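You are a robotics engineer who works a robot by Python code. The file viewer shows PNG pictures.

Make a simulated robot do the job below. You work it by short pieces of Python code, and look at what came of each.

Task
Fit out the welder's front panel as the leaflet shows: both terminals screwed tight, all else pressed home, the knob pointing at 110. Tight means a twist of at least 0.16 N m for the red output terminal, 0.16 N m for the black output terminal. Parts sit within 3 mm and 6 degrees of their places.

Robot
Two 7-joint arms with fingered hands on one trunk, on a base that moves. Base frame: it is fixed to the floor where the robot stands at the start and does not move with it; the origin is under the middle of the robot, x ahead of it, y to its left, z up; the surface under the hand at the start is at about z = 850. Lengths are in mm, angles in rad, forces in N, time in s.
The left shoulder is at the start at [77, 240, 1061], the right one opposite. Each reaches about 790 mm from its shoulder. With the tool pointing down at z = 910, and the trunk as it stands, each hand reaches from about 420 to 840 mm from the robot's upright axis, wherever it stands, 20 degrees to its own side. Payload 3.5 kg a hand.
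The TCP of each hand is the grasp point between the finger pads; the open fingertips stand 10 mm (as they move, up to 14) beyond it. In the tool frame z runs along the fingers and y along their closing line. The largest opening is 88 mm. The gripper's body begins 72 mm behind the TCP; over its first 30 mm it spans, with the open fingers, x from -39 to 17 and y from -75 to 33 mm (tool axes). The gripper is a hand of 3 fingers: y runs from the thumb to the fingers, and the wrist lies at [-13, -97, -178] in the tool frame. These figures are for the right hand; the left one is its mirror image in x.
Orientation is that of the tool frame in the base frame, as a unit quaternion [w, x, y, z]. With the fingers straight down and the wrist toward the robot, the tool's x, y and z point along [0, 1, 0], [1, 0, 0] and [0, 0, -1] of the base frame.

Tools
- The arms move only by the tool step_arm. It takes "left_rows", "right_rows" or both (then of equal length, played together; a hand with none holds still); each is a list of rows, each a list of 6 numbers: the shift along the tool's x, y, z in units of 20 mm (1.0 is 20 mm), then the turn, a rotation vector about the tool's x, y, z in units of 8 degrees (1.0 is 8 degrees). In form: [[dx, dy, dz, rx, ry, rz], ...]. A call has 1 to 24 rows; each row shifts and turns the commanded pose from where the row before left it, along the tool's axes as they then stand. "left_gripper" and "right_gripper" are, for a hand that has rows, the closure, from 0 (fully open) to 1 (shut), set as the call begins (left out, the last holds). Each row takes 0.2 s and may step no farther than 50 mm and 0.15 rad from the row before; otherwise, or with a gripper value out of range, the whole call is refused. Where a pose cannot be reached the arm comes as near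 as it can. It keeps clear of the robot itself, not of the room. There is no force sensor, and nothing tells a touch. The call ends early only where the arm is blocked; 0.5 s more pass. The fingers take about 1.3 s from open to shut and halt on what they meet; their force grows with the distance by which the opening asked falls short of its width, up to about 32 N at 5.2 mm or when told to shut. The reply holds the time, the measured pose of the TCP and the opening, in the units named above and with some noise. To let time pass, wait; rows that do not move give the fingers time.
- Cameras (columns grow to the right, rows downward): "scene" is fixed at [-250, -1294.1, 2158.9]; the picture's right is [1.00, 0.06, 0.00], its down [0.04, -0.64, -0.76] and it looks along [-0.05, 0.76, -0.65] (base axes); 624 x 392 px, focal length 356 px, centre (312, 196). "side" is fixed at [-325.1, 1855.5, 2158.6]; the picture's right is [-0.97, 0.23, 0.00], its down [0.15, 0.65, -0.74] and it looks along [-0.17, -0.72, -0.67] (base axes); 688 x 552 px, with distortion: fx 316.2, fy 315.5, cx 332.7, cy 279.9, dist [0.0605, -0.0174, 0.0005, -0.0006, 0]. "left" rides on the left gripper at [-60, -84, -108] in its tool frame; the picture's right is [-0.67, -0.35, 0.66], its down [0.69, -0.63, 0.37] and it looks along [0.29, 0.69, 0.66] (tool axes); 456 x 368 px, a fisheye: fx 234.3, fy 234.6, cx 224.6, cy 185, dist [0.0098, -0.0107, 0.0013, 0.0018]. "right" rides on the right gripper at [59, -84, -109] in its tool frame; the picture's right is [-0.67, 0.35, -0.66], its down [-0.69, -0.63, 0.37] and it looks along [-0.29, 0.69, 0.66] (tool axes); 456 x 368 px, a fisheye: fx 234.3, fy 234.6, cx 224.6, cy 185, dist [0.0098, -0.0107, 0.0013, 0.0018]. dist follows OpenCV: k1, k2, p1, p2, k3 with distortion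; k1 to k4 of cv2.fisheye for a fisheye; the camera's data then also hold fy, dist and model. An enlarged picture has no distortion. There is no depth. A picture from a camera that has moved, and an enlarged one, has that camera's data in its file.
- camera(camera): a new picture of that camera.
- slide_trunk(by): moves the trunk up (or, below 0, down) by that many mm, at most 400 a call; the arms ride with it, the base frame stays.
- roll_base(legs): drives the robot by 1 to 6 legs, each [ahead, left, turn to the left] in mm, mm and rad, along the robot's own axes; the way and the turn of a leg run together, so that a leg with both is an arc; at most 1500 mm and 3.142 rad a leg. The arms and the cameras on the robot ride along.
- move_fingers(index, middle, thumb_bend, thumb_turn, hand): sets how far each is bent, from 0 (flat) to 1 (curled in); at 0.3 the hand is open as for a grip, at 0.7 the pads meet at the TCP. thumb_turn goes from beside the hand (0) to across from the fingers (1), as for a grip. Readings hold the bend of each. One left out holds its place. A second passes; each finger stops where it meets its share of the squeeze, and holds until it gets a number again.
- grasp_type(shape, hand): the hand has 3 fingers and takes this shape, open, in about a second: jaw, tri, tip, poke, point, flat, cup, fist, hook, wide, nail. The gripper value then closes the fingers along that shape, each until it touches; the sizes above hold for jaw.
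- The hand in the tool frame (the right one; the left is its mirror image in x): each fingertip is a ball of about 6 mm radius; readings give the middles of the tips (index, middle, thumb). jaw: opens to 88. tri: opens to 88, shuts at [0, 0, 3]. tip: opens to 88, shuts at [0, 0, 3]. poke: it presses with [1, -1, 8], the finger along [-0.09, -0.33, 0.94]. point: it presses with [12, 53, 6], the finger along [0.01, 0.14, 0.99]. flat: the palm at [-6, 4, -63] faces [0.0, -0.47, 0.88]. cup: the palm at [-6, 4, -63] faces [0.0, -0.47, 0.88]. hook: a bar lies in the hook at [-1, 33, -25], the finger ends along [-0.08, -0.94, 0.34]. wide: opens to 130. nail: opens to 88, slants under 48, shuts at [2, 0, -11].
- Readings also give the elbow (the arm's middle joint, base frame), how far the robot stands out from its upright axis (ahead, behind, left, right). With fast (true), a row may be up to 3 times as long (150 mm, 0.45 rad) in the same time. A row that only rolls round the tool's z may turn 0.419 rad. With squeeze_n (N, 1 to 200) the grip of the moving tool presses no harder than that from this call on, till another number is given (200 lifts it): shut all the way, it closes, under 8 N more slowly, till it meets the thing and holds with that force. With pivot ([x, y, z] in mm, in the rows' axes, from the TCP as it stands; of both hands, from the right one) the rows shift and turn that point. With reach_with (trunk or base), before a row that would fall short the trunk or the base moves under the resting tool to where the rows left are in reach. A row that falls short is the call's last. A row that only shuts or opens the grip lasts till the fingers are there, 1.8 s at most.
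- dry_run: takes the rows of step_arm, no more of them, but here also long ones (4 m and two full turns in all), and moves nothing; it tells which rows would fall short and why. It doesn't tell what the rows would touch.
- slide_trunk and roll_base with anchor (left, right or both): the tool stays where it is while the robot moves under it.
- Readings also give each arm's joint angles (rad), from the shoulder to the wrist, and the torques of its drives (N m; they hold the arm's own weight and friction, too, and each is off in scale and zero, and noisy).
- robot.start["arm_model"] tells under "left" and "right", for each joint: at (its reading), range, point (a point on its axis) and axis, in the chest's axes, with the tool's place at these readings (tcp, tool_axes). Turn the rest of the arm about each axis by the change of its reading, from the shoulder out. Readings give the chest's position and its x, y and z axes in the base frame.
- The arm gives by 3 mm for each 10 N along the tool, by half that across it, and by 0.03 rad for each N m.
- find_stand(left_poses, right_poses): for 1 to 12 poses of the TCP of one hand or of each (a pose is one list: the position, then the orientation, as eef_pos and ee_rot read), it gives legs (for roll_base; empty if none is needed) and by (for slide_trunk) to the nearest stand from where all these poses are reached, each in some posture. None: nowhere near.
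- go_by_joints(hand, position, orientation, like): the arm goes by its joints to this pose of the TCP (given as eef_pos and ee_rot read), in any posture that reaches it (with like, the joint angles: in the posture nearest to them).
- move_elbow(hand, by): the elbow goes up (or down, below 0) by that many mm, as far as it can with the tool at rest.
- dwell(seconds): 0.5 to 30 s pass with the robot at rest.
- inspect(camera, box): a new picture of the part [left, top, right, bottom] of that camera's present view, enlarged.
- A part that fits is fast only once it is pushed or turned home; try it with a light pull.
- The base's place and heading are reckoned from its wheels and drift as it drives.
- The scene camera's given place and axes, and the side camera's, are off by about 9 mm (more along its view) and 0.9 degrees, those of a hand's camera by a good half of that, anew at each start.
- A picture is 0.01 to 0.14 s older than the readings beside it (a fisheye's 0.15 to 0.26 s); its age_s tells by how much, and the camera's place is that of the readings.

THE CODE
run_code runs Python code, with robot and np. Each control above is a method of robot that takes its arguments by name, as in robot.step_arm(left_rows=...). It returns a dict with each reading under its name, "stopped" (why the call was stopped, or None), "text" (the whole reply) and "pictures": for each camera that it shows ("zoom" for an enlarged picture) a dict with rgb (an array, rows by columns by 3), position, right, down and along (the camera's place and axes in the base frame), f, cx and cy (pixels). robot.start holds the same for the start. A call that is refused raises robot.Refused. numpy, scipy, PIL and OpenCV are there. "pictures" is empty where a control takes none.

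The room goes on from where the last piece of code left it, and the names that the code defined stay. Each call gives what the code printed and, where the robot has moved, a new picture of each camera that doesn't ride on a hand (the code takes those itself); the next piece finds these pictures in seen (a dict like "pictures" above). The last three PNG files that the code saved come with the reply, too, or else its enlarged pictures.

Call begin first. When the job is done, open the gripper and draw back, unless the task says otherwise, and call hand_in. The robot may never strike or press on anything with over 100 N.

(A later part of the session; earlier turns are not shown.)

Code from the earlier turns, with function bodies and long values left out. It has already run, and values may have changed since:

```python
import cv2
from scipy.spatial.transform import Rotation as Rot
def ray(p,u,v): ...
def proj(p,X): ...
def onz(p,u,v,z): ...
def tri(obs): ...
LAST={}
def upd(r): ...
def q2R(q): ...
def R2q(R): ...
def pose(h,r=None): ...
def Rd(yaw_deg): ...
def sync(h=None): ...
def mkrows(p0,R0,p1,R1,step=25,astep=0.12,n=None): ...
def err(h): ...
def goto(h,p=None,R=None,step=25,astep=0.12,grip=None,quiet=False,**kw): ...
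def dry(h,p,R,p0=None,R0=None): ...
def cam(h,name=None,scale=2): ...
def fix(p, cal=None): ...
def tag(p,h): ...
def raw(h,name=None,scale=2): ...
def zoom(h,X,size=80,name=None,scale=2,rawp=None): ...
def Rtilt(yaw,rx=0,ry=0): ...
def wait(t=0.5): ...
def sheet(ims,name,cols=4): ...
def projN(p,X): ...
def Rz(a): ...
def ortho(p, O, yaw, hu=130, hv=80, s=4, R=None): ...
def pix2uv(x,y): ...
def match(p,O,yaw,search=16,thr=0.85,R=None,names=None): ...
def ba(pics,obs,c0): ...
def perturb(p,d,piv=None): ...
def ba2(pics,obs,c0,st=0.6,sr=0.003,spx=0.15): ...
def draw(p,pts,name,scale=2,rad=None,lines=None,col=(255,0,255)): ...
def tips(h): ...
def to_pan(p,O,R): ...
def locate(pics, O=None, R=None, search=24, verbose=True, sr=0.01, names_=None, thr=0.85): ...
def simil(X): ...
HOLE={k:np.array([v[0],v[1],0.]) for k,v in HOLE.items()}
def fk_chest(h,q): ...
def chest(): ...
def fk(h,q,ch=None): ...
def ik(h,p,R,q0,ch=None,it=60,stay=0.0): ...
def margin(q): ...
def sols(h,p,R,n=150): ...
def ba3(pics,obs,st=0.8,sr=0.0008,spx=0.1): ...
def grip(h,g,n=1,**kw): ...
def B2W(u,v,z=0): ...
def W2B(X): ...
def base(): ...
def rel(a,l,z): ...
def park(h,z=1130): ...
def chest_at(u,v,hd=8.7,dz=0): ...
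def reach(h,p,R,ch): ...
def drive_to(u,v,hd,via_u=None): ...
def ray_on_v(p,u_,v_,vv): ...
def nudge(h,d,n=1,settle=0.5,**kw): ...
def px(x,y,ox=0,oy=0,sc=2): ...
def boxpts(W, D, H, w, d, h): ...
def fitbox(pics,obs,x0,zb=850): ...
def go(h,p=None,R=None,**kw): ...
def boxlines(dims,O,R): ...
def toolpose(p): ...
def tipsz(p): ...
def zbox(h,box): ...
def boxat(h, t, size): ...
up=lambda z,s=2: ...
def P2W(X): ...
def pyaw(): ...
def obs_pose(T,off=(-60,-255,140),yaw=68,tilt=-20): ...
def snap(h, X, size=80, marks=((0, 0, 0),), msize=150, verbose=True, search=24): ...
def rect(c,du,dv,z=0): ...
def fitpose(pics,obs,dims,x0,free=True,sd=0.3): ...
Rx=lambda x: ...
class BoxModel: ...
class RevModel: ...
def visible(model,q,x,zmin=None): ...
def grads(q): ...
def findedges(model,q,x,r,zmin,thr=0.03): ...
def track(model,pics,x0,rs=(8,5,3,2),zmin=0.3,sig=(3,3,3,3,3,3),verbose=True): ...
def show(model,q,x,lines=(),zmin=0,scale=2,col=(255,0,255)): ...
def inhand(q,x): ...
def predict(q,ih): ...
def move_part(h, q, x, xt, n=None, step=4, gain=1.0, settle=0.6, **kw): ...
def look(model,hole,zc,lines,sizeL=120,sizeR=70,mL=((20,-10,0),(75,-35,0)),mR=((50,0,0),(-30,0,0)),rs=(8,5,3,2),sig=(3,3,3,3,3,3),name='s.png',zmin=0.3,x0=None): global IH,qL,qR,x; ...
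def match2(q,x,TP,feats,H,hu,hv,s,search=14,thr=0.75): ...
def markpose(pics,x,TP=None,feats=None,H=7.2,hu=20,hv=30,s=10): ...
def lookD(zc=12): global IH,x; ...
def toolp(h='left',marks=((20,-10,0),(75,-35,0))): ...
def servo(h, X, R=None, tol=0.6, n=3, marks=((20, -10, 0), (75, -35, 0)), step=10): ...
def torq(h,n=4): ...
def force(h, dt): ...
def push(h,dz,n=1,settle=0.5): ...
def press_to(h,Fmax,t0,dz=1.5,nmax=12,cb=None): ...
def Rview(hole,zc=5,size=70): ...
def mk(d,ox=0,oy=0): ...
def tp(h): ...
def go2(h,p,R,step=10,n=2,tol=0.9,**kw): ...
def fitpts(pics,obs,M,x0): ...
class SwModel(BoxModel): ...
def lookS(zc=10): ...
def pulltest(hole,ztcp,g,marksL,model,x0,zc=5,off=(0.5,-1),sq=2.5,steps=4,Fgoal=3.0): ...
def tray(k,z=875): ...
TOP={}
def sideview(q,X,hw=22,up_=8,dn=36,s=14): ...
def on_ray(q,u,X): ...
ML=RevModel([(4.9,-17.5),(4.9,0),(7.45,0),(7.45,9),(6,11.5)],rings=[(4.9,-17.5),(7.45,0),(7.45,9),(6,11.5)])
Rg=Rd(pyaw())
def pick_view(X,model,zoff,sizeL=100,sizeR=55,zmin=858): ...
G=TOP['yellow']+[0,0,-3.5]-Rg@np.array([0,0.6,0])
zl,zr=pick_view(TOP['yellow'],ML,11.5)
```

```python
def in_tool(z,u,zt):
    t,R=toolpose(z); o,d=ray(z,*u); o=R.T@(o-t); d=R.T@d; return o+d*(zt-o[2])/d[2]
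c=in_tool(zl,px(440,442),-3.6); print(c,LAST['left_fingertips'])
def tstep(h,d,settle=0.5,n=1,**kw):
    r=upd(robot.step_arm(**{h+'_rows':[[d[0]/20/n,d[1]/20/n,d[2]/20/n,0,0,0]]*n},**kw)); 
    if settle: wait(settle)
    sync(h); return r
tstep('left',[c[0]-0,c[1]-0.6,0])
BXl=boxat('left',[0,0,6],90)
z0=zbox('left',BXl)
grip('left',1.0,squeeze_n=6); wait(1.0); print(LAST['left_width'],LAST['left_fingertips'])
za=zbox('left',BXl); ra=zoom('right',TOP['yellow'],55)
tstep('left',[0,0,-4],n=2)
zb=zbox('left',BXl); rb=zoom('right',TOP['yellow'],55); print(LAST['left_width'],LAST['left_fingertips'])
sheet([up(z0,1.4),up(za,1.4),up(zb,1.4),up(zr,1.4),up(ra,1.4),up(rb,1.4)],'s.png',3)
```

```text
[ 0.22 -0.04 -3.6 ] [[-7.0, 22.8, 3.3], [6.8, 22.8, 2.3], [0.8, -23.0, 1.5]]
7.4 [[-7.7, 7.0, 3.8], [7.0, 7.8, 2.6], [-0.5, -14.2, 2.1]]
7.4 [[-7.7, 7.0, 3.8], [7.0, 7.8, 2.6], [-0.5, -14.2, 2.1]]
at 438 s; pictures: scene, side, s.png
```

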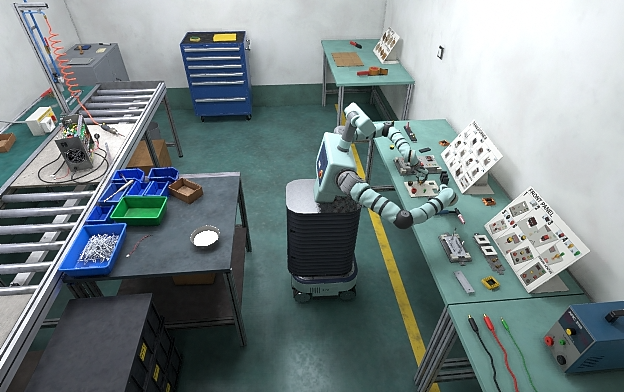

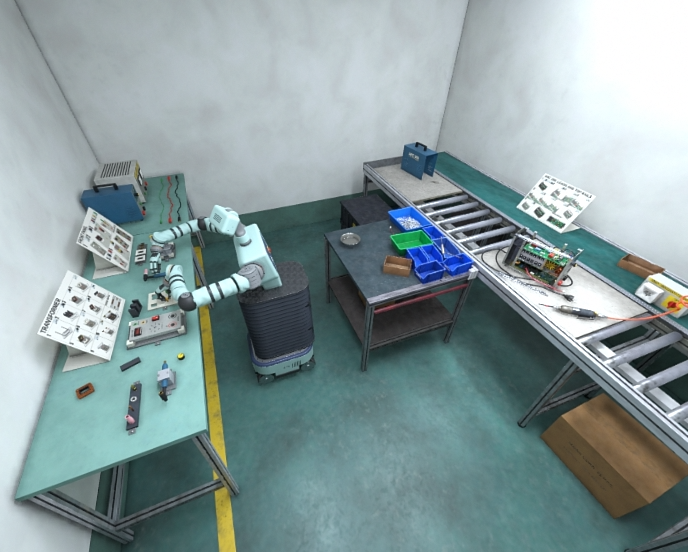

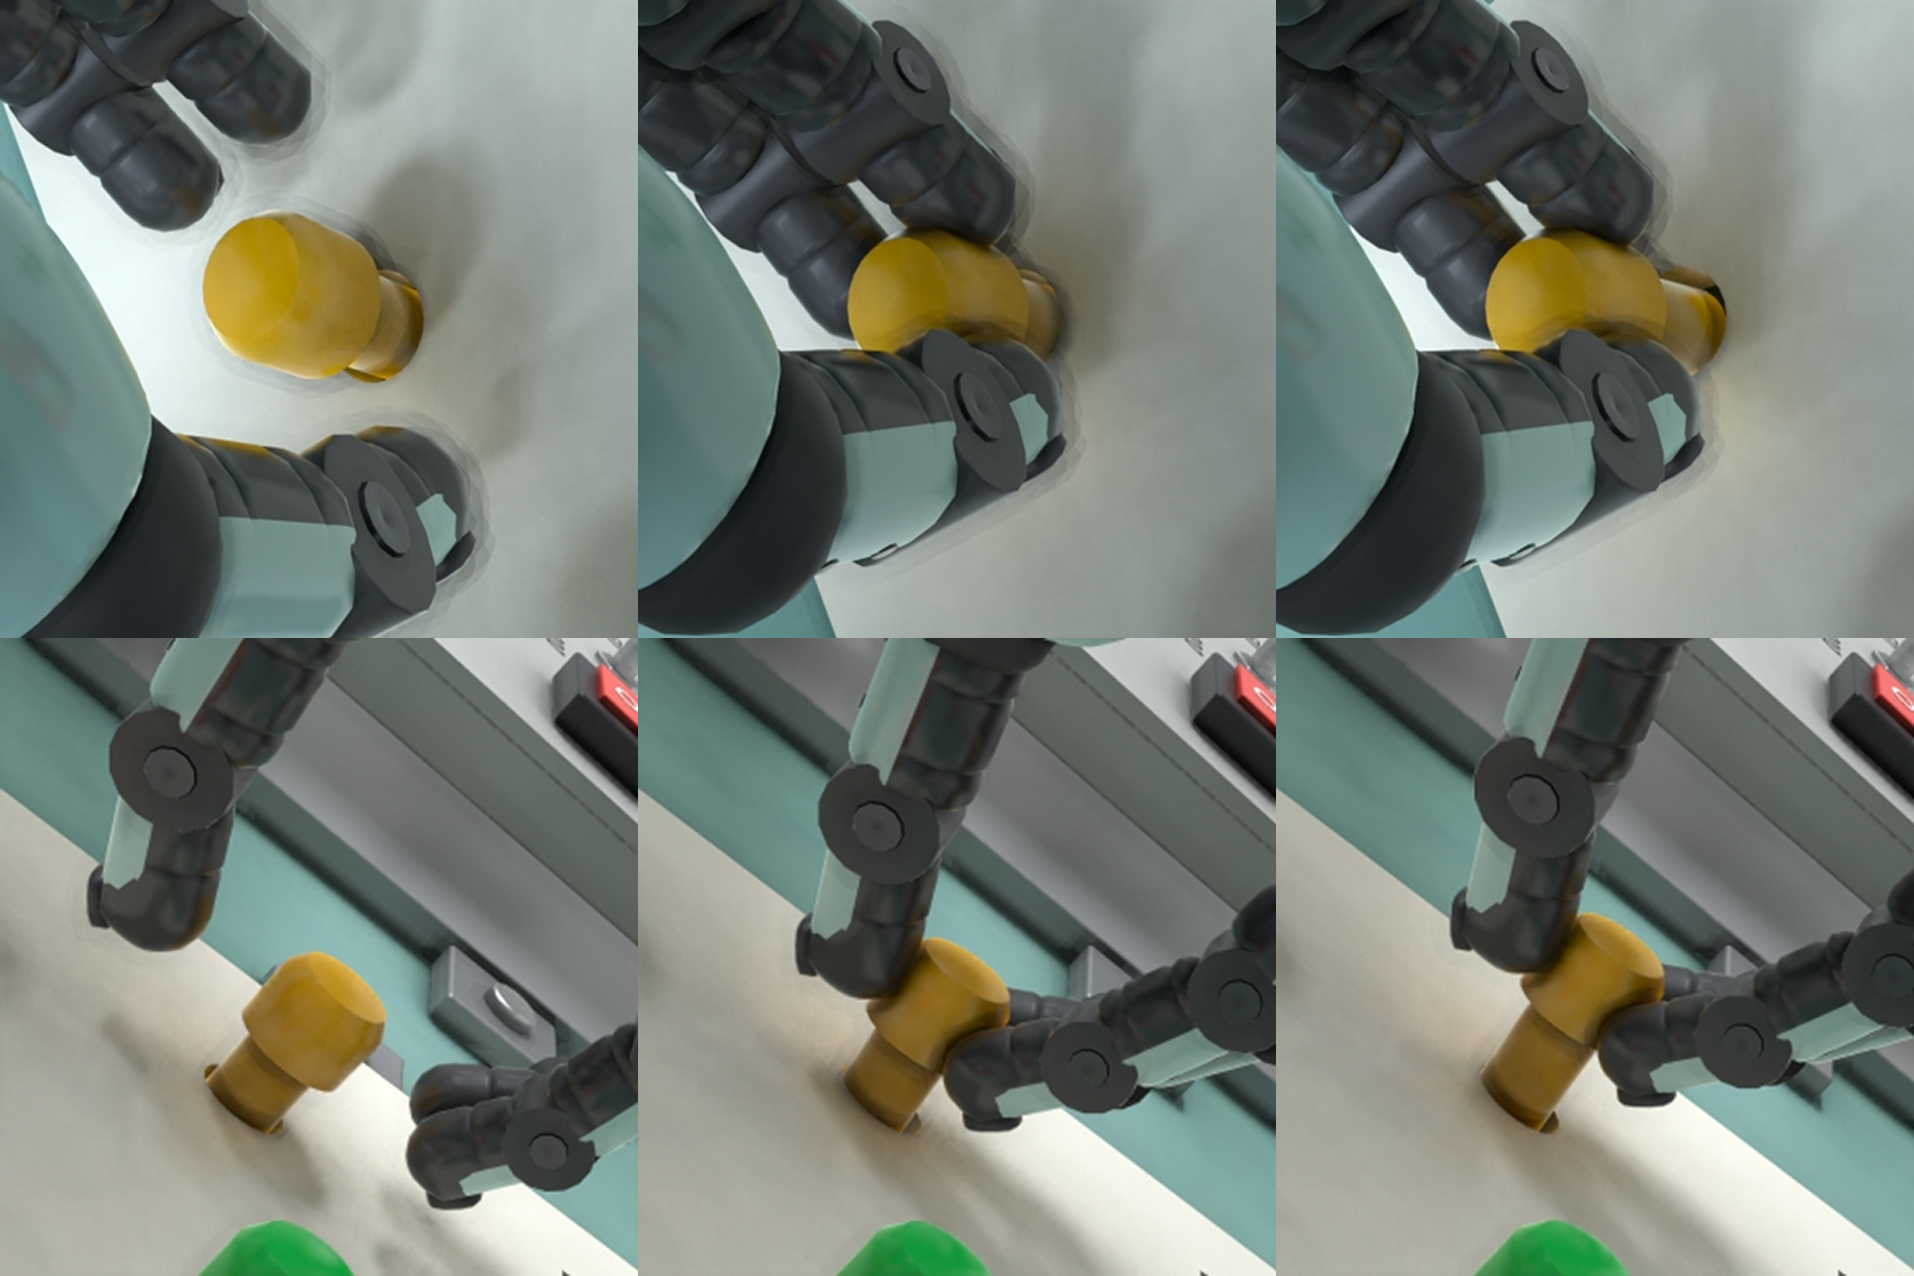

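```python
tstep('left',[0,0,-12],n=4); tstep('left',[0,0,-75],n=5)
HY=HOLE['yellow']
go('left',P2W(HY+[0,0,80]),Rg,step=25)
p,R=obs_pose(P2W(HY+[0,0,15])); go('right',pose('right')[0]+[0,0,70]); go('right',p+[0,0,20],R,step=25); go('right',p,R)
go('left',P2W(HY+[1,0,42]),Rg,step=12); wait(0.6)
mLY=((10,0,0),(95,-40,0),(-40,-25,0)); mRY=((60,0,0),(-30,0,0))
qL=snap('left',HY+[0,0,25],100,marks=mLY,msize=120); qR=snap('right',HY+[0,0,22],60,marks=mRY,msize=100)
def circ(c,r,z=0): 
    a=np.linspace(0,2*np.pi,49); return np.c_[c[0]+r*np.cos(a),c[1]+r*np.sin(a),z+0*a]
LY=[circ(HY,5.28)]
t,Rt=qL['tool']; x=np.r_[t+Rt@[0,-1.6,8],0,0,0]; print(t-HY)
x=track(ML,[qL,qR],x,rs=(14,8,5,3,2),sig=(3,3,3,3,3,.01)); print(x[:3]-HY,x[3:])
sheet([show(ML,q,x,LY) for q in (qL,qR)],'s.png',2)
```

```text
left at [379.5 612.9 969.3] err [ 0.01 -1.39 -1.52] [ 0.    0.   -0.04] w 8.7
right at [ 374.3  260.6 1004.3] err [3.9 0.7 1.1] [-0.   -0.02  0.11] w 17.1
right at [441.9 457.  994.8] err [-4.97 -1.53 -2.49] [ 0.24 -0.05  0.18] w 17.1
right at [447.7 457.6 979.6] err [ 0.83 -0.93  2.31] [-0.31  0.04 -0.06] w 17.1
left at [380.6 614.1 936.4] err [ 0.13 -0.38  3.58] [ 0.    0.   -0.04] w 6.1
marks 15 rms 0.85 O [311.57 641.87 890.07] rot [-0.05 -0.09 10.65]
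marks 30 rms 2.23 O [312.4  641.38 890.09] rot [ 0.06 -0.05 10.69]
[ 2.82  1.82 45.63]
pts [129, 187] med px 0.41
[ 1.24  3.14 36.92] [-1.09 -5.59  0.  ]
at 451 s; pictures: scene, side, s.png
```

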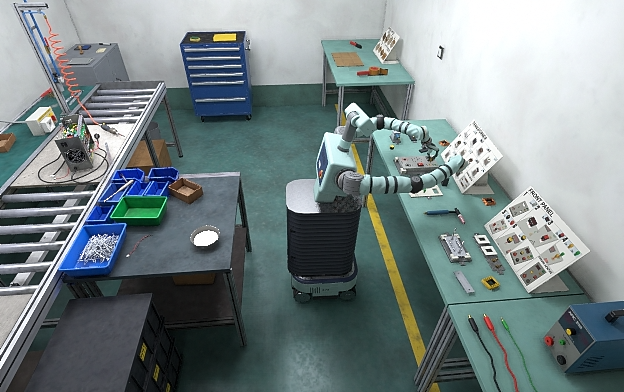

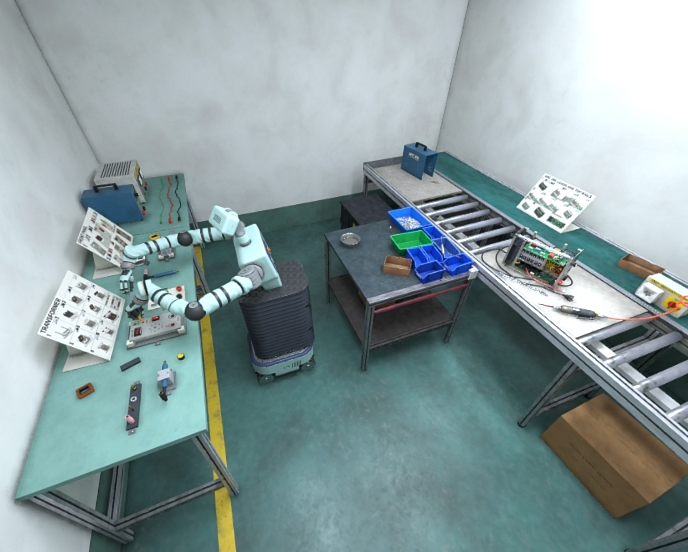

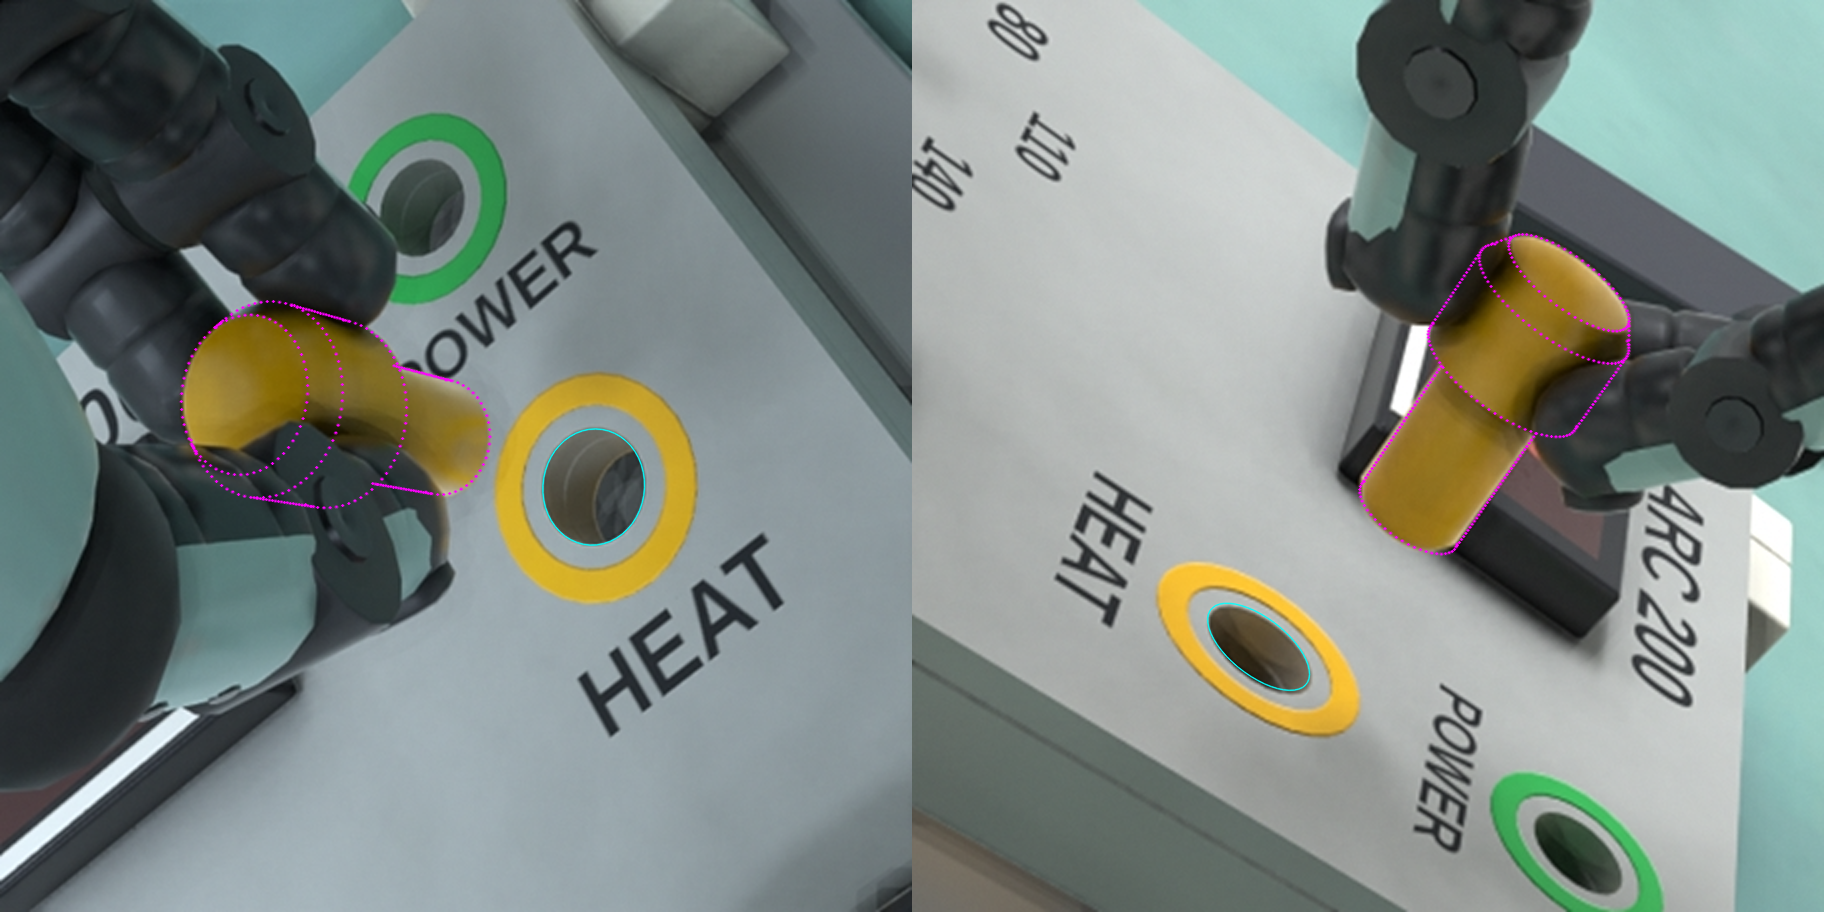

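```python
IH=inhand(qL,x); print(IH[0])
def lookR(model,hole,zc,lines,mL,mR,hbot,sizeL=100,sizeR=60,name='s.png',x0=None,rs=(6,4,3,2),sig=(3,3,3,1,1,.01)):
    look(model,hole,zc,lines,sizeL=sizeL,sizeR=sizeR,mL=mL,mR=mR,rs=rs,sig=sig,name=name,x0=x0)
    b=x[:3]+Rx(x)@[0,0,-hbot]-hole; print('   tip',b,'in hand',IH[0]); return b
def upright(hole,z): return np.r_[hole+[0,0,z],0,0,x[5]]
move_part('left',qL,x,upright(HY,17.5+6)); lookR(ML,HY,15,LY,mLY,mRY,17.5)
move_part('left',qL,x,upright(HY,17.5+2),n=2); b=lookR(ML,HY,13,LY,mLY,mRY,17.5)
```

```text
[ 1.32 -1.58  8.71]
pts [146, 188] med px 0.41
rigid guess [ 1.69  0.14 24.03] [ 0.05  0.05 -0.07] | fit [ 1.91 -0.1  24.39] [ 1.94  0.52 -0.07] | tool [ 4.11 -1.35 32.52] w 8.0
   tip [1.75 0.49 6.9 ] in hand [ 1.08 -1.39  8.33]
pts [155, 183] med px 0.45
rigid guess [-0.33 -0.12 19.45] [-0.07 -0.07 -0.02] | fit [-0.35  0.18 19.35] [-1.62  2.09 -0.02] | tool [ 1.79 -1.09 27.64] w 9.1
   tip [-0.98 -0.32  1.87] in hand [ 1.38 -1.4   8.43]
at 454 s; pictures: scene, side, s.png
```

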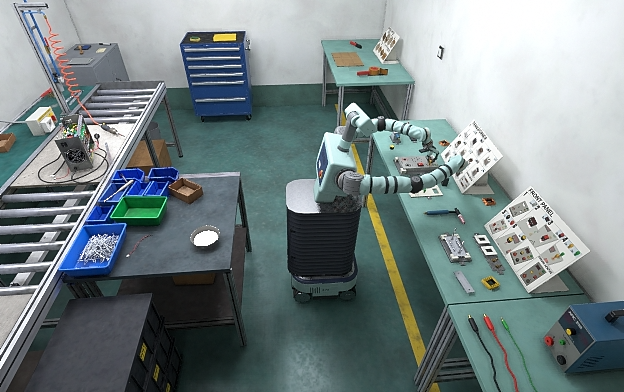

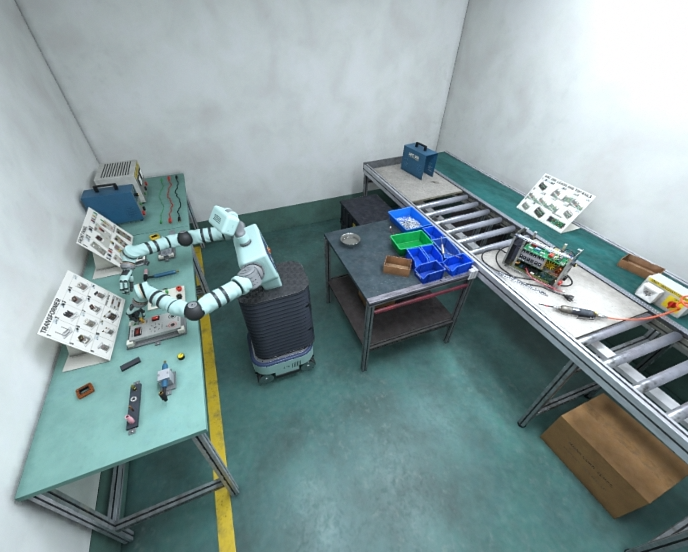

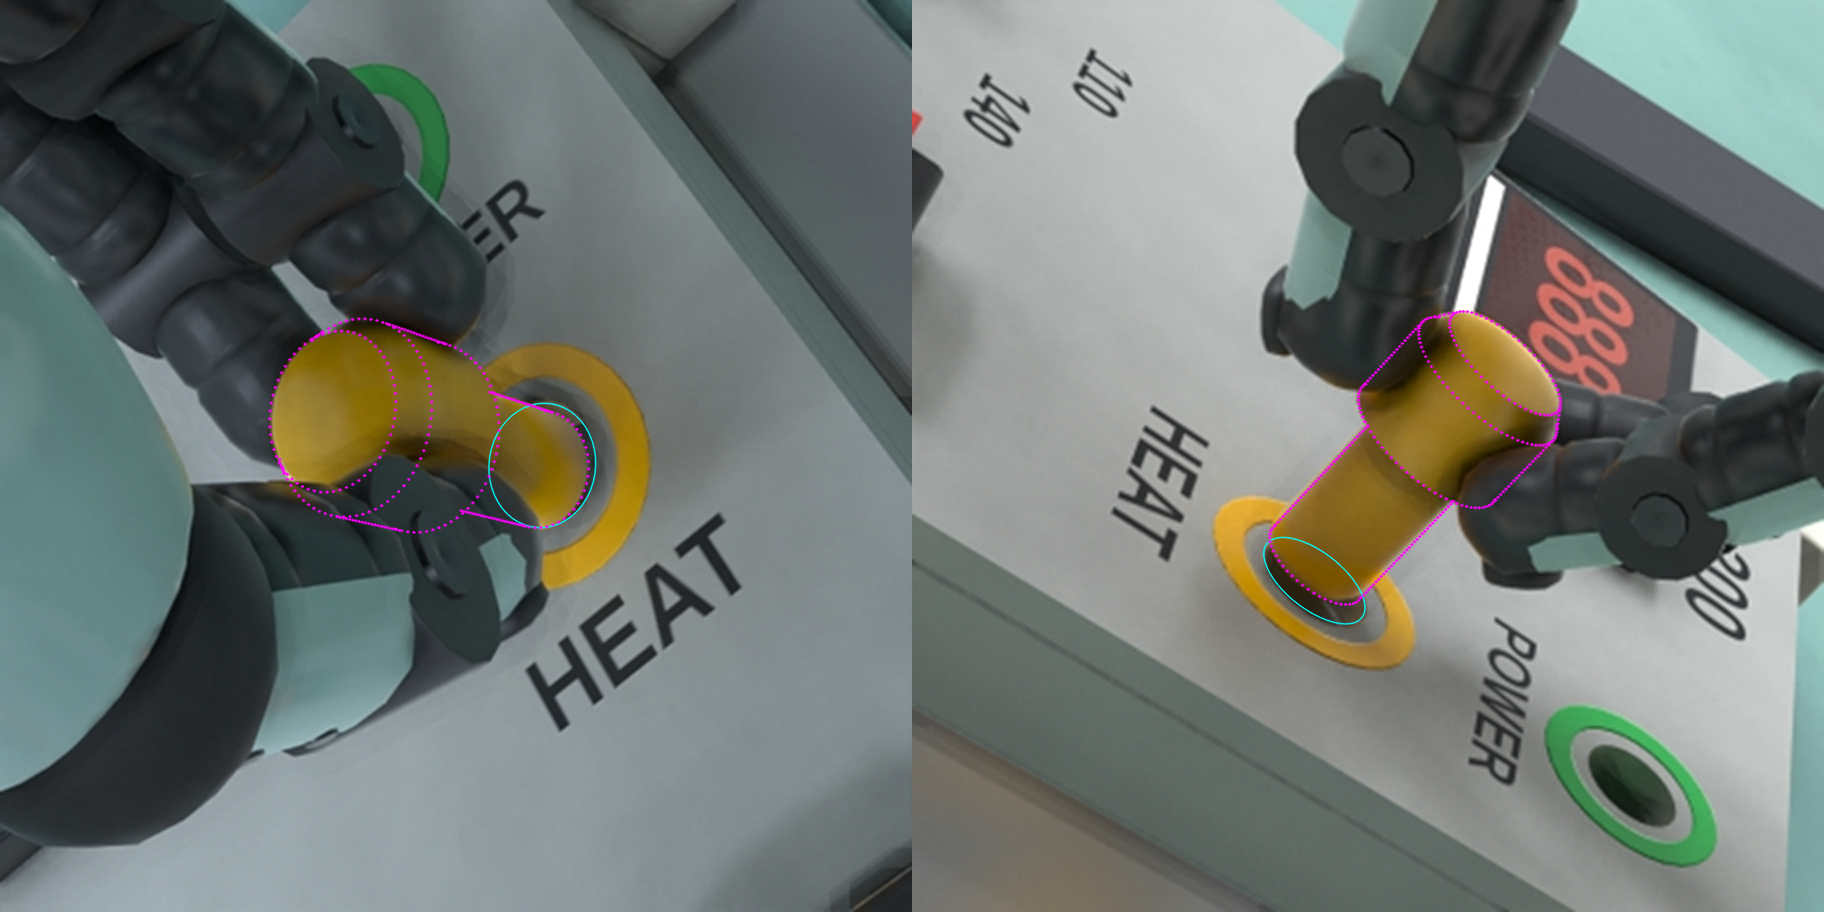

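```python
def shift_part(d,n=1,settle=0.6):
    t,R=qL['tool']; dd=R.T@np.array(d,float); return tstep('left',dd,n=n,settle=settle)
def centre(model,hole,zc,lines,mL,mR,hbot,b,ztip=1.3,tol=0.3,n=5,**kw):
    for i in range(n):
        if np.hypot(b[0],b[1])<tol and abs(b[2]-ztip)<0.9: break
        shift_part(0.85*(np.array([0,0,ztip])-b)); b=lookR(model,hole,zc,lines,mL,mR,hbot,**kw)
    return b
b=centre(ML,HY,13,LY,mLY,mRY,17.5,b)
t0=torq('left',2)
b=lookR(ML,HY,13,LY,mLY,mRY,17.5)
if np.hypot(b[0],b[1])<0.45:
    shift_part([-b[0]*0.7,-b[1]*0.7,-b[2]-2.5],n=3); print('F',force('left',torq('left',1)-t0)); b=lookR(ML,HY,11,LY,mLY,mRY,17.5)
```

```text
pts [153, 175] med px 0.37
rigid guess [ 0.05  0.62 18.55] [-1.63  2.1  -0.03] | fit [-0.    0.68 18.5 ] [-0.4   2.71 -0.03] | tool [ 2.19 -0.65 26.84] w 8.6
   tip [-0.83  0.56  1.02] in hand [ 1.45 -1.45  8.48]
pts [150, 166] med px 0.43
rigid guess [ 0.78  0.78 17.88] [-0.42  2.69 -0.04] | fit [ 0.79  0.76 17.84] [-0.37  2.85 -0.04] | tool [ 2.97 -0.55 26.22] w 8.6
   tip [-0.08  0.64  0.36] in hand [ 1.43 -1.44  8.51]
pts [159, 178] med px 0.46
rigid guess [ 0.45 -0.1  18.21] [-0.32  2.84 -0.04] | fit [ 0.44 -0.07 18.26] [-0.26  2.86 -0.04] | tool [ 2.63 -1.41 26.59] w 8.6
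   tip [-0.43 -0.15  0.78] in hand [ 1.46 -1.45  8.47]
pts [155, 177] med px 0.47
rigid guess [ 0.85 -0.54 18.37] [-0.28  2.9  -0.02] | fit [ 0.83 -0.59 18.42] [-0.32  2.89 -0.02] | tool [ 3.05 -1.87 26.7 ] w 8.6
   tip [-0.05 -0.69  0.95] in hand [ 1.4  -1.48  8.43]
pts [151, 175] med px 0.41
rigid guess [ 1.25 -0.05 19.66] [-0.33  2.85 -0.02] | fit [ 1.23 -0.04 19.61] [-0.44  2.97 -0.02] | tool [ 3.47 -1.33 27.94] w 8.6
   tip [ 0.32 -0.18  2.13] in hand [ 1.41 -1.5   8.48]
pts [162, 177] med px 0.45
rigid guess [ 1.22 -0.08 19.6 ] [-0.44  2.97 -0.03] | fit [ 1.22 -0.06 19.58] [-0.4   2.92 -0.03] | tool [ 3.46 -1.37 27.93] w 8.6
   tip [ 0.33 -0.18  2.1 ] in hand [ 1.43 -1.5   8.5 ]
F [ 0.05 -0.35 -0.11]
pts [123, 149] med px 0.44
rigid guess [ 0.58 -0.6  14.67] [-0.37  2.89 -0.05] | fit [ 0.82 -0.49 14.69] [ 0.71  2.09 -0.05] | tool [ 2.82 -1.91 23.02] w 8.6
   tip [ 0.18 -0.27 -2.79] in hand [ 1.54 -1.26  8.45]
at 463 s; pictures: scene, side, s.png
```

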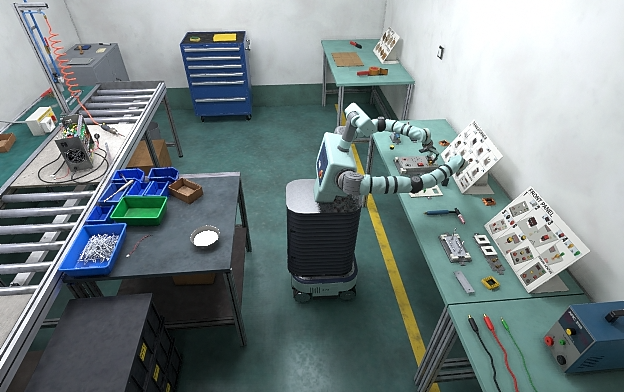

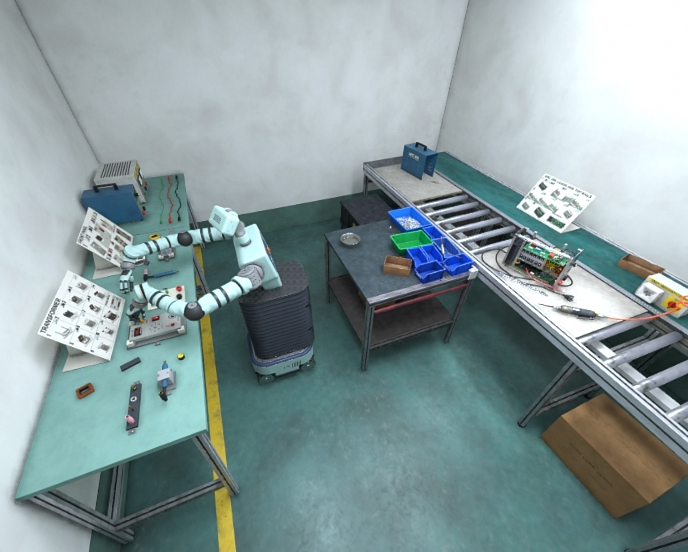

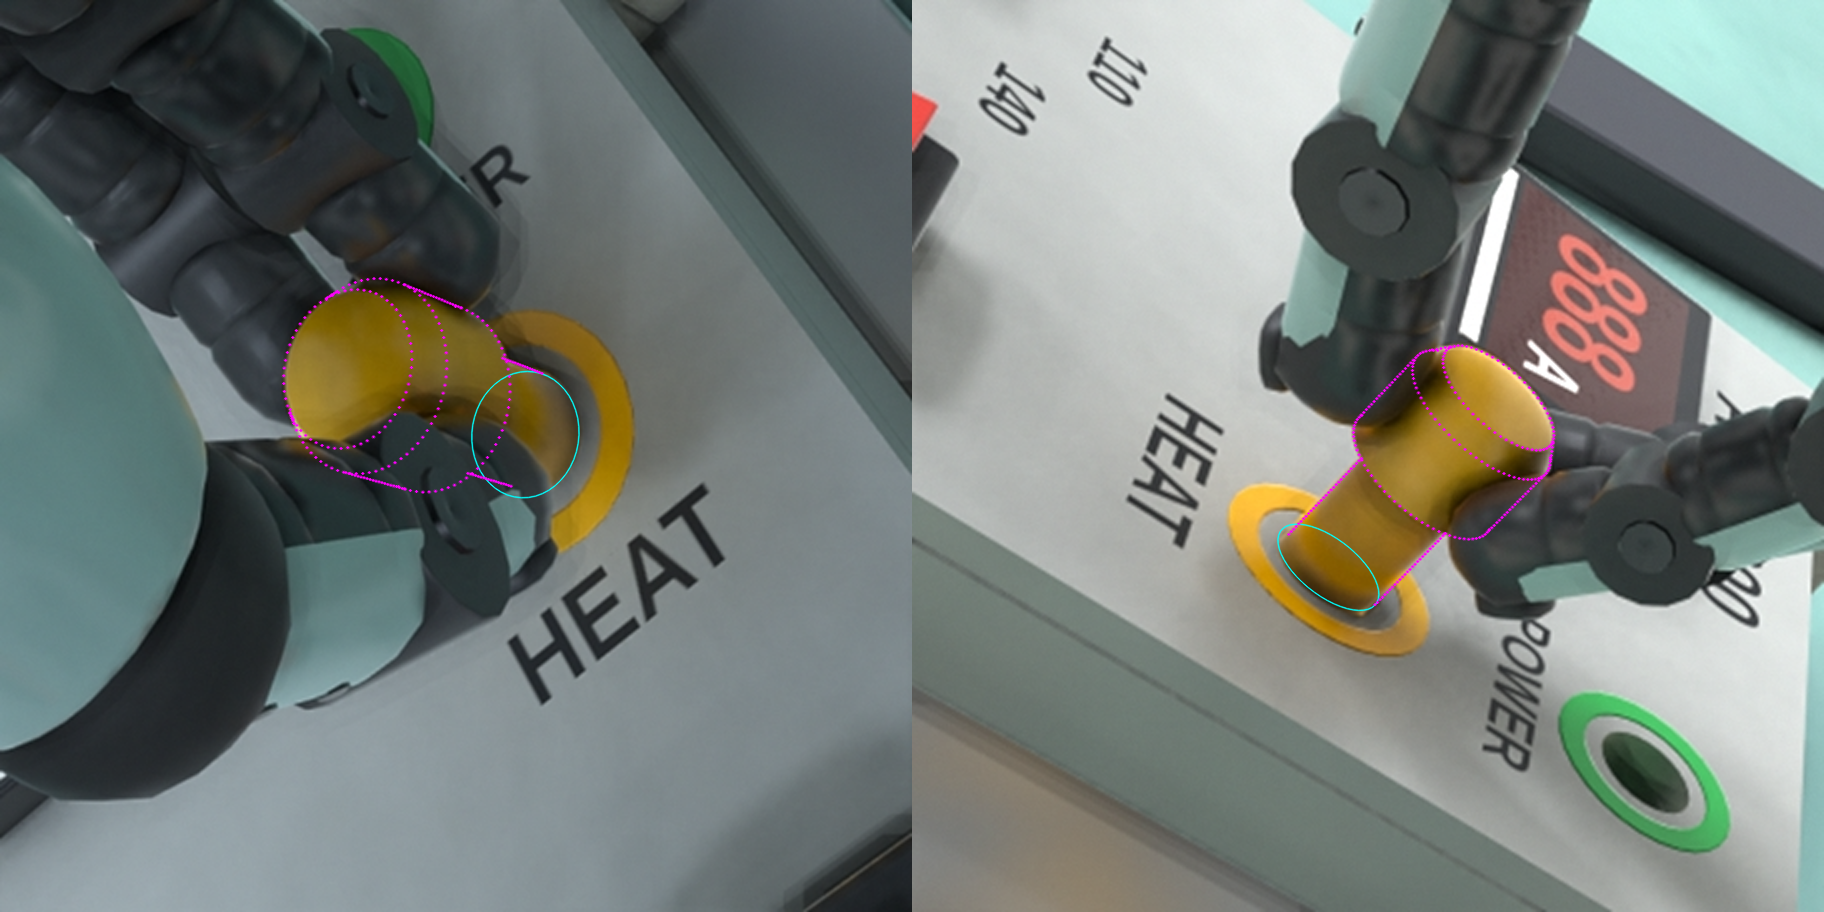

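```python
def lower(model,hole,lines,mL,mR,hbot,zs,t0,Fmax=4):
    for z in zs:
        d=hole+[0,0,z]-x[:3]; d[:2]*=0.7; shift_part(d,n=3); F=force('left',torq('left',1)-t0); print('F',F)
        lookR(model,hole,8,lines,mL,mR,hbot)
        if -F[2]>Fmax: return False
    return True
ok=lower(ML,HY,LY,mLY,mRY,17.5,[9,4],t0)
if ok:
    grip('left',0.7); wait(0.6); push('left',-30,n=4); sync()
    lookR(ML,HY,6,LY,mLY,mRY,17.5,x0=np.r_[HY+[0,0,0.5],0,0,0],rs=(12,6,4,2))
```

```text
F [-0.28 -0.11 -0.11]
pts [115, 139] med px 0.35
rigid guess [ 0.53  0.31 10.22] [ 0.64  2.13 -0.02] | fit [ 0.55  0.29 10.23] [ 0.08  1.58 -0.02] | tool [ 2.53 -1.1  18.55] w 8.6
   tip [ 0.07  0.32 -7.27] in hand [ 1.52 -1.24  8.44]
F [-0.1  -0.29 -0.28]
pts [113, 121] med px 0.46
rigid guess [0.54 0.14 3.88] [ 0.08  1.51 -0.04] | fit [0.01 0.02 3.79] [ 0.45  1.9  -0.04] | tool [ 2.51 -1.25 12.21] w 8.0
   tip [ -0.57   0.16 -13.7 ] in hand [ 1.4  -1.76  8.58]
pts [122, 116] med px 0.48
rigid guess [0.  0.  0.5] [0. 0. 0.] | fit [-0.28  0.02 -0.41] [-1.26  0.78 -0.  ] | tool [ 5.87 -1.73 41.34] w 25.6
   tip [ -0.52  -0.36 -17.9 ] in hand [ 2.4  -2.5  42.09]
at 470 s; pictures: scene, side, s.png
```

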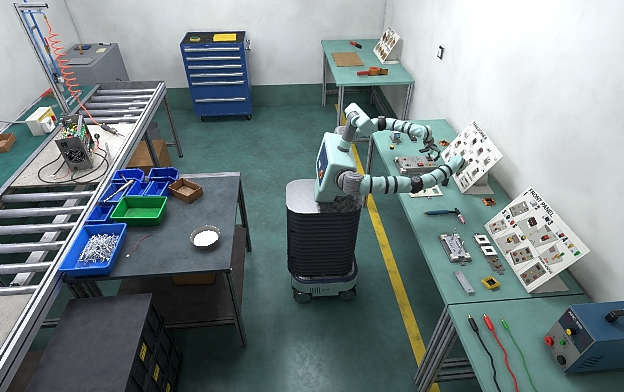

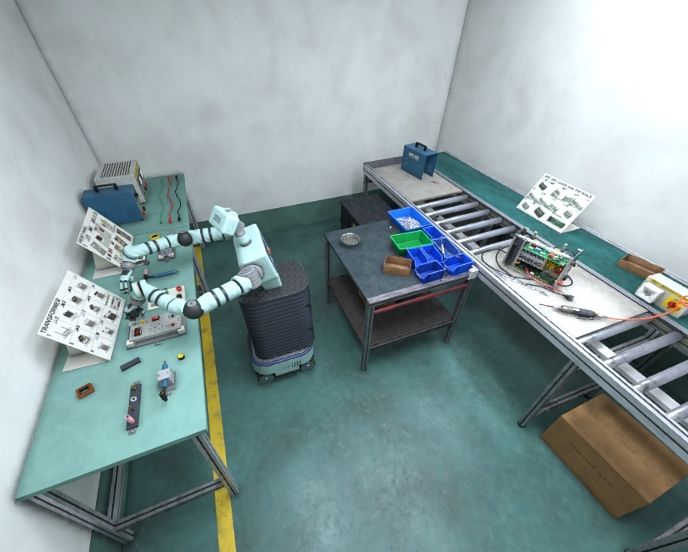

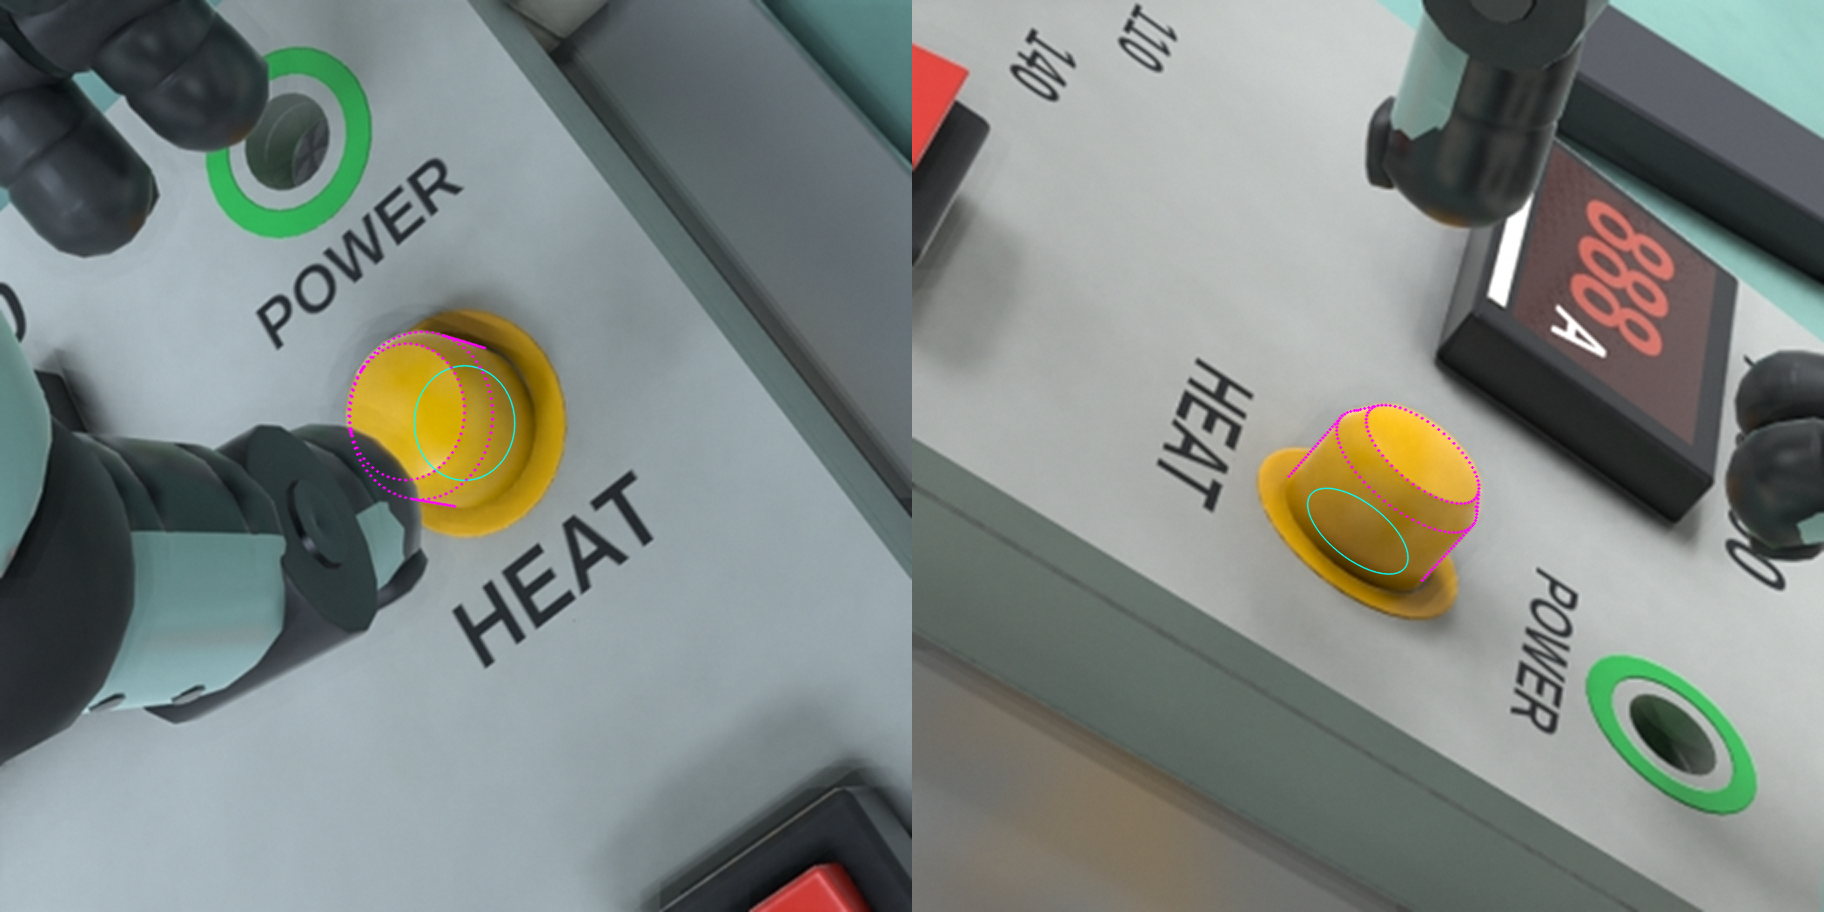

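```python
def poke(X,marksL,Fmax=21,yaw=0,hole=None,nmax=12):
    upd(robot.grasp_type(shape='poke',hand='left')); wait(0.6)
    R=Rtilt(yaw,-20,0); P=np.array(X,float)+[0,0,6]-R@np.array([-2.2,0,2.3])
    servo('left',P+[0,0,14],R,marks=marksL,n=1); servo('left',P+[0,0,3],R,marks=marksL,n=3,tol=0.7,step=5)
    t0=torq('left',2); qa=Rview(np.array(X,float),3,60); tot=0; d=R.T@np.array([0,0,-1.])
    for i in range(nmax):
        tstep('left',1.8*d); tot+=1.8; F=force('left',torq('left',1)-t0); tip=np.array(LAST['left_fingertips'][0])
        print(round(tot,1),'F',F,tip,pose('left')[0])
        if LAST['stopped'] or -F[2]>=Fmax or abs(tip[1])>4.5 or abs(tip[0]+2.2)>4: break
    qb=Rview(np.array(X,float),3,60)
    tstep('left',-(tot+22)*d,n=6); return qa,qb
qa,qb=poke(HY+[0,0,11.3],mLY)
lookR(ML,HY,6,LY,mLY,mRY,17.5,x0=np.r_[HY+[0,0,-0.3],0,0,0],name=None)
sheet([up(qa,1.4),up(qb,1.4),up(qR,1.4)],'s.png',3)
```

```text
servo left over [ 1.52 -0.01 -0.32] 0.28
servo left over [-0.06  0.25  0.23] 0.24
1.8 F [-0.21 -0.02 -0.02] [-1.5  0.5  1.3] [377.3 615.6 911.9]
3.6 F [-1.38 -0.17 -1.48] [-1.9  0.   2.4] [376.2 614.5 909.2]
5.4 F [-2.2   0.01 -4.56] [-2.3  1.2  1.8] [377.4 614.9 910.2]
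7.2 F [-9.68 -0.88 -8.12] [-2.4 -2.6  2.1] [380.  614.6 908.7]
9.0 F [ -9.84   0.05 -11.54] [-2.4 -2.6  2.1] [379.6 614.3 908.6]
10.8 F [-10.37  -0.55 -15.16] [-1.5 -1.2  1.9] [379.2 614.1 908.5]
12.6 F [ -9.73  -0.91 -18.96] [-1.5 -1.2  1.9] [379.3 614.2 908.5]
14.4 F [ -9.84  -1.09 -22.89] [-1.5 -1.2  1.9] [377.5 614.3 909.5]
pts [121, 110] med px 0.49
rigid guess [ 0.   0.  -0.3] [0. 0. 0.] | fit [ 0.01 -0.17 -0.14] [-0.98  0.92 -0.  ] | tool [ 0.75  2.24 45.01] w 0.1
   tip [ -0.27  -0.46 -17.63] in hand [ -2.35 -16.21  42.15]
at 492 s; pictures: scene, side, s.png
```

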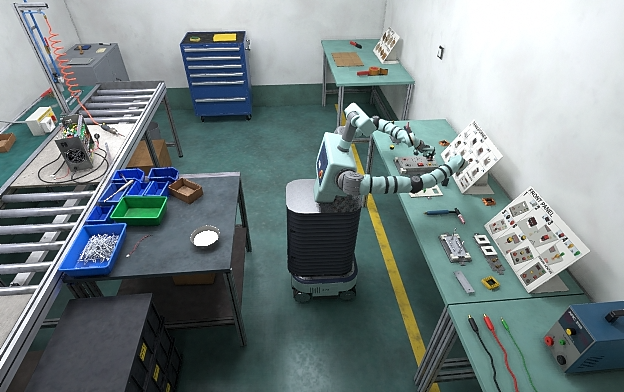

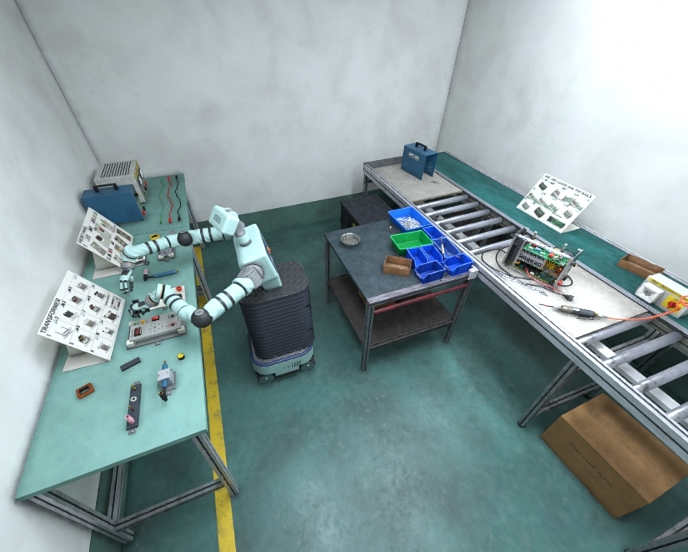

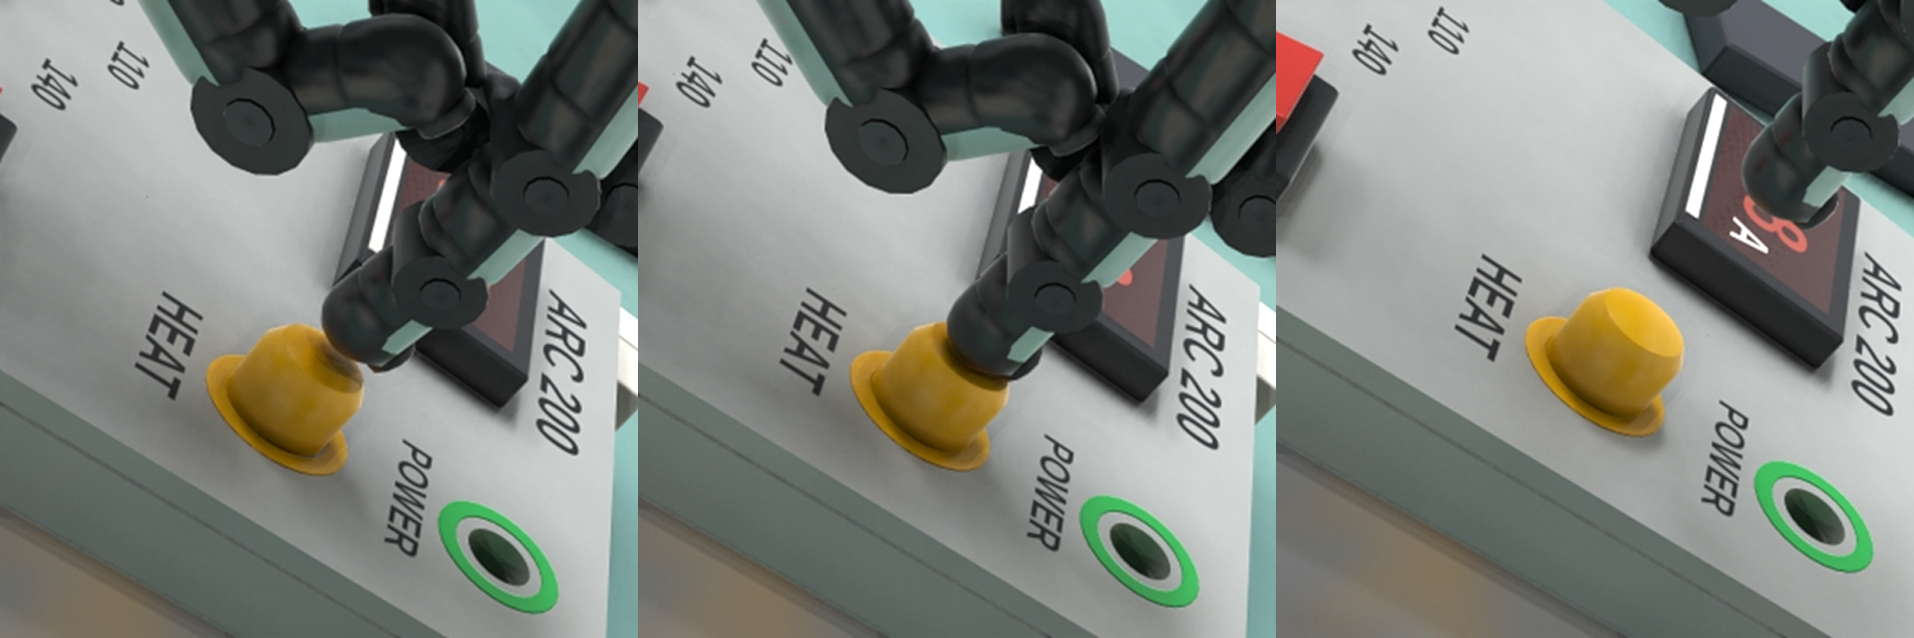

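```python
def pulltest(hole,ztcp,g,marksL,model,x0,zc=5,off=(1.3,0),sq=2.5,steps=5,shape='tri',yaw=0,size=70):
    if LAST['left_shape']!=shape: upd(robot.grasp_type(shape=shape,hand='left'))
    grip('left',g); wait(0.5); R=Rd(yaw); o=Rz(yaw)@np.array([off[0],off[1],0])
    servo('left',hole+o+[0,0,ztcp+18],R,marks=marksL,n=2); servo('left',hole+o+[0,0,ztcp+5],R,marks=marksL,n=1); t0=torq('left',3)
    servo('left',hole+o+[0,0,ztcp],R,step=4,marks=marksL,n=2)
    grip('left',1.0,squeeze_n=sq); wait(1.0); print('w',LAST['left_width'],'F shut',force('left',torq('left',2)-t0))
    qa=Rview(hole,zc,size); ims=[up(qa,1.3)]; xa=track(model,[qa],x0,sig=(3,.01,3,.01,.01,.01),verbose=False); print('before',xa[:3]-hole,qa['L'][0],np.degrees(Rot.from_matrix(qa['L'][1]).as_rotvec()))
    tot=0
    for i in range(steps):
        push('left',-1.1); tot+=1.1; F=force('left',torq('left',2)-t0)
        qb=Rview(hole,zc,size); ims.append(up(qb,1.3)); xb=track(model,[qb],xa,sig=(.05,.01,3,.01,.01,.01),rs=(14,8,4,2),verbose=False)
        tl=np.degrees(np.linalg.norm(Rot.from_matrix(qb['L'][1]@qa['L'][1].T).as_rotvec()[:2]))
        print('lift',round(tot,1),'F',F,'part',xb[:3]-hole,'panel tilt',round(tl,2),'w',LAST['left_width'])
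        if tl>0.15 or xb[2]-xa[2]>0.7 or F[2]>4: break
    push('left',tot*0.6,n=2); grip('left',g); wait(0.5); push('left',-35,n=4); sync()
    sheet([ims[0],ims[-1]],'s.png',2)
pulltest(HY,11.2,0.7,mLY,ML,np.r_[HY+[0,0,-0.2],0,0,0],size=60)
```

```text
servo left over [ 0.48 -0.16  0.68] 0.27
servo left over [ 0.    0.62 -0.68] 0.24
servo left over [ 0.2  -0.29  0.19] 0.39
w 6.0 F shut [ 0.84  0.25 -0.45]
before [ 0.5   0.   -0.01] [314.15 641.68 890.36] [ 0.03  0.02 10.73]
lift 1.1 F [0.03 0.02 1.35] part [ 0.62  0.   -0.  ] panel tilt 0.09 w 5.3
lift 2.2 F [ 1.28 -0.26  2.1 ] part [ 0.57  0.   -0.  ] panel tilt 0.51 w 4.8
at 515 s; pictures: scene, side, s.png
```

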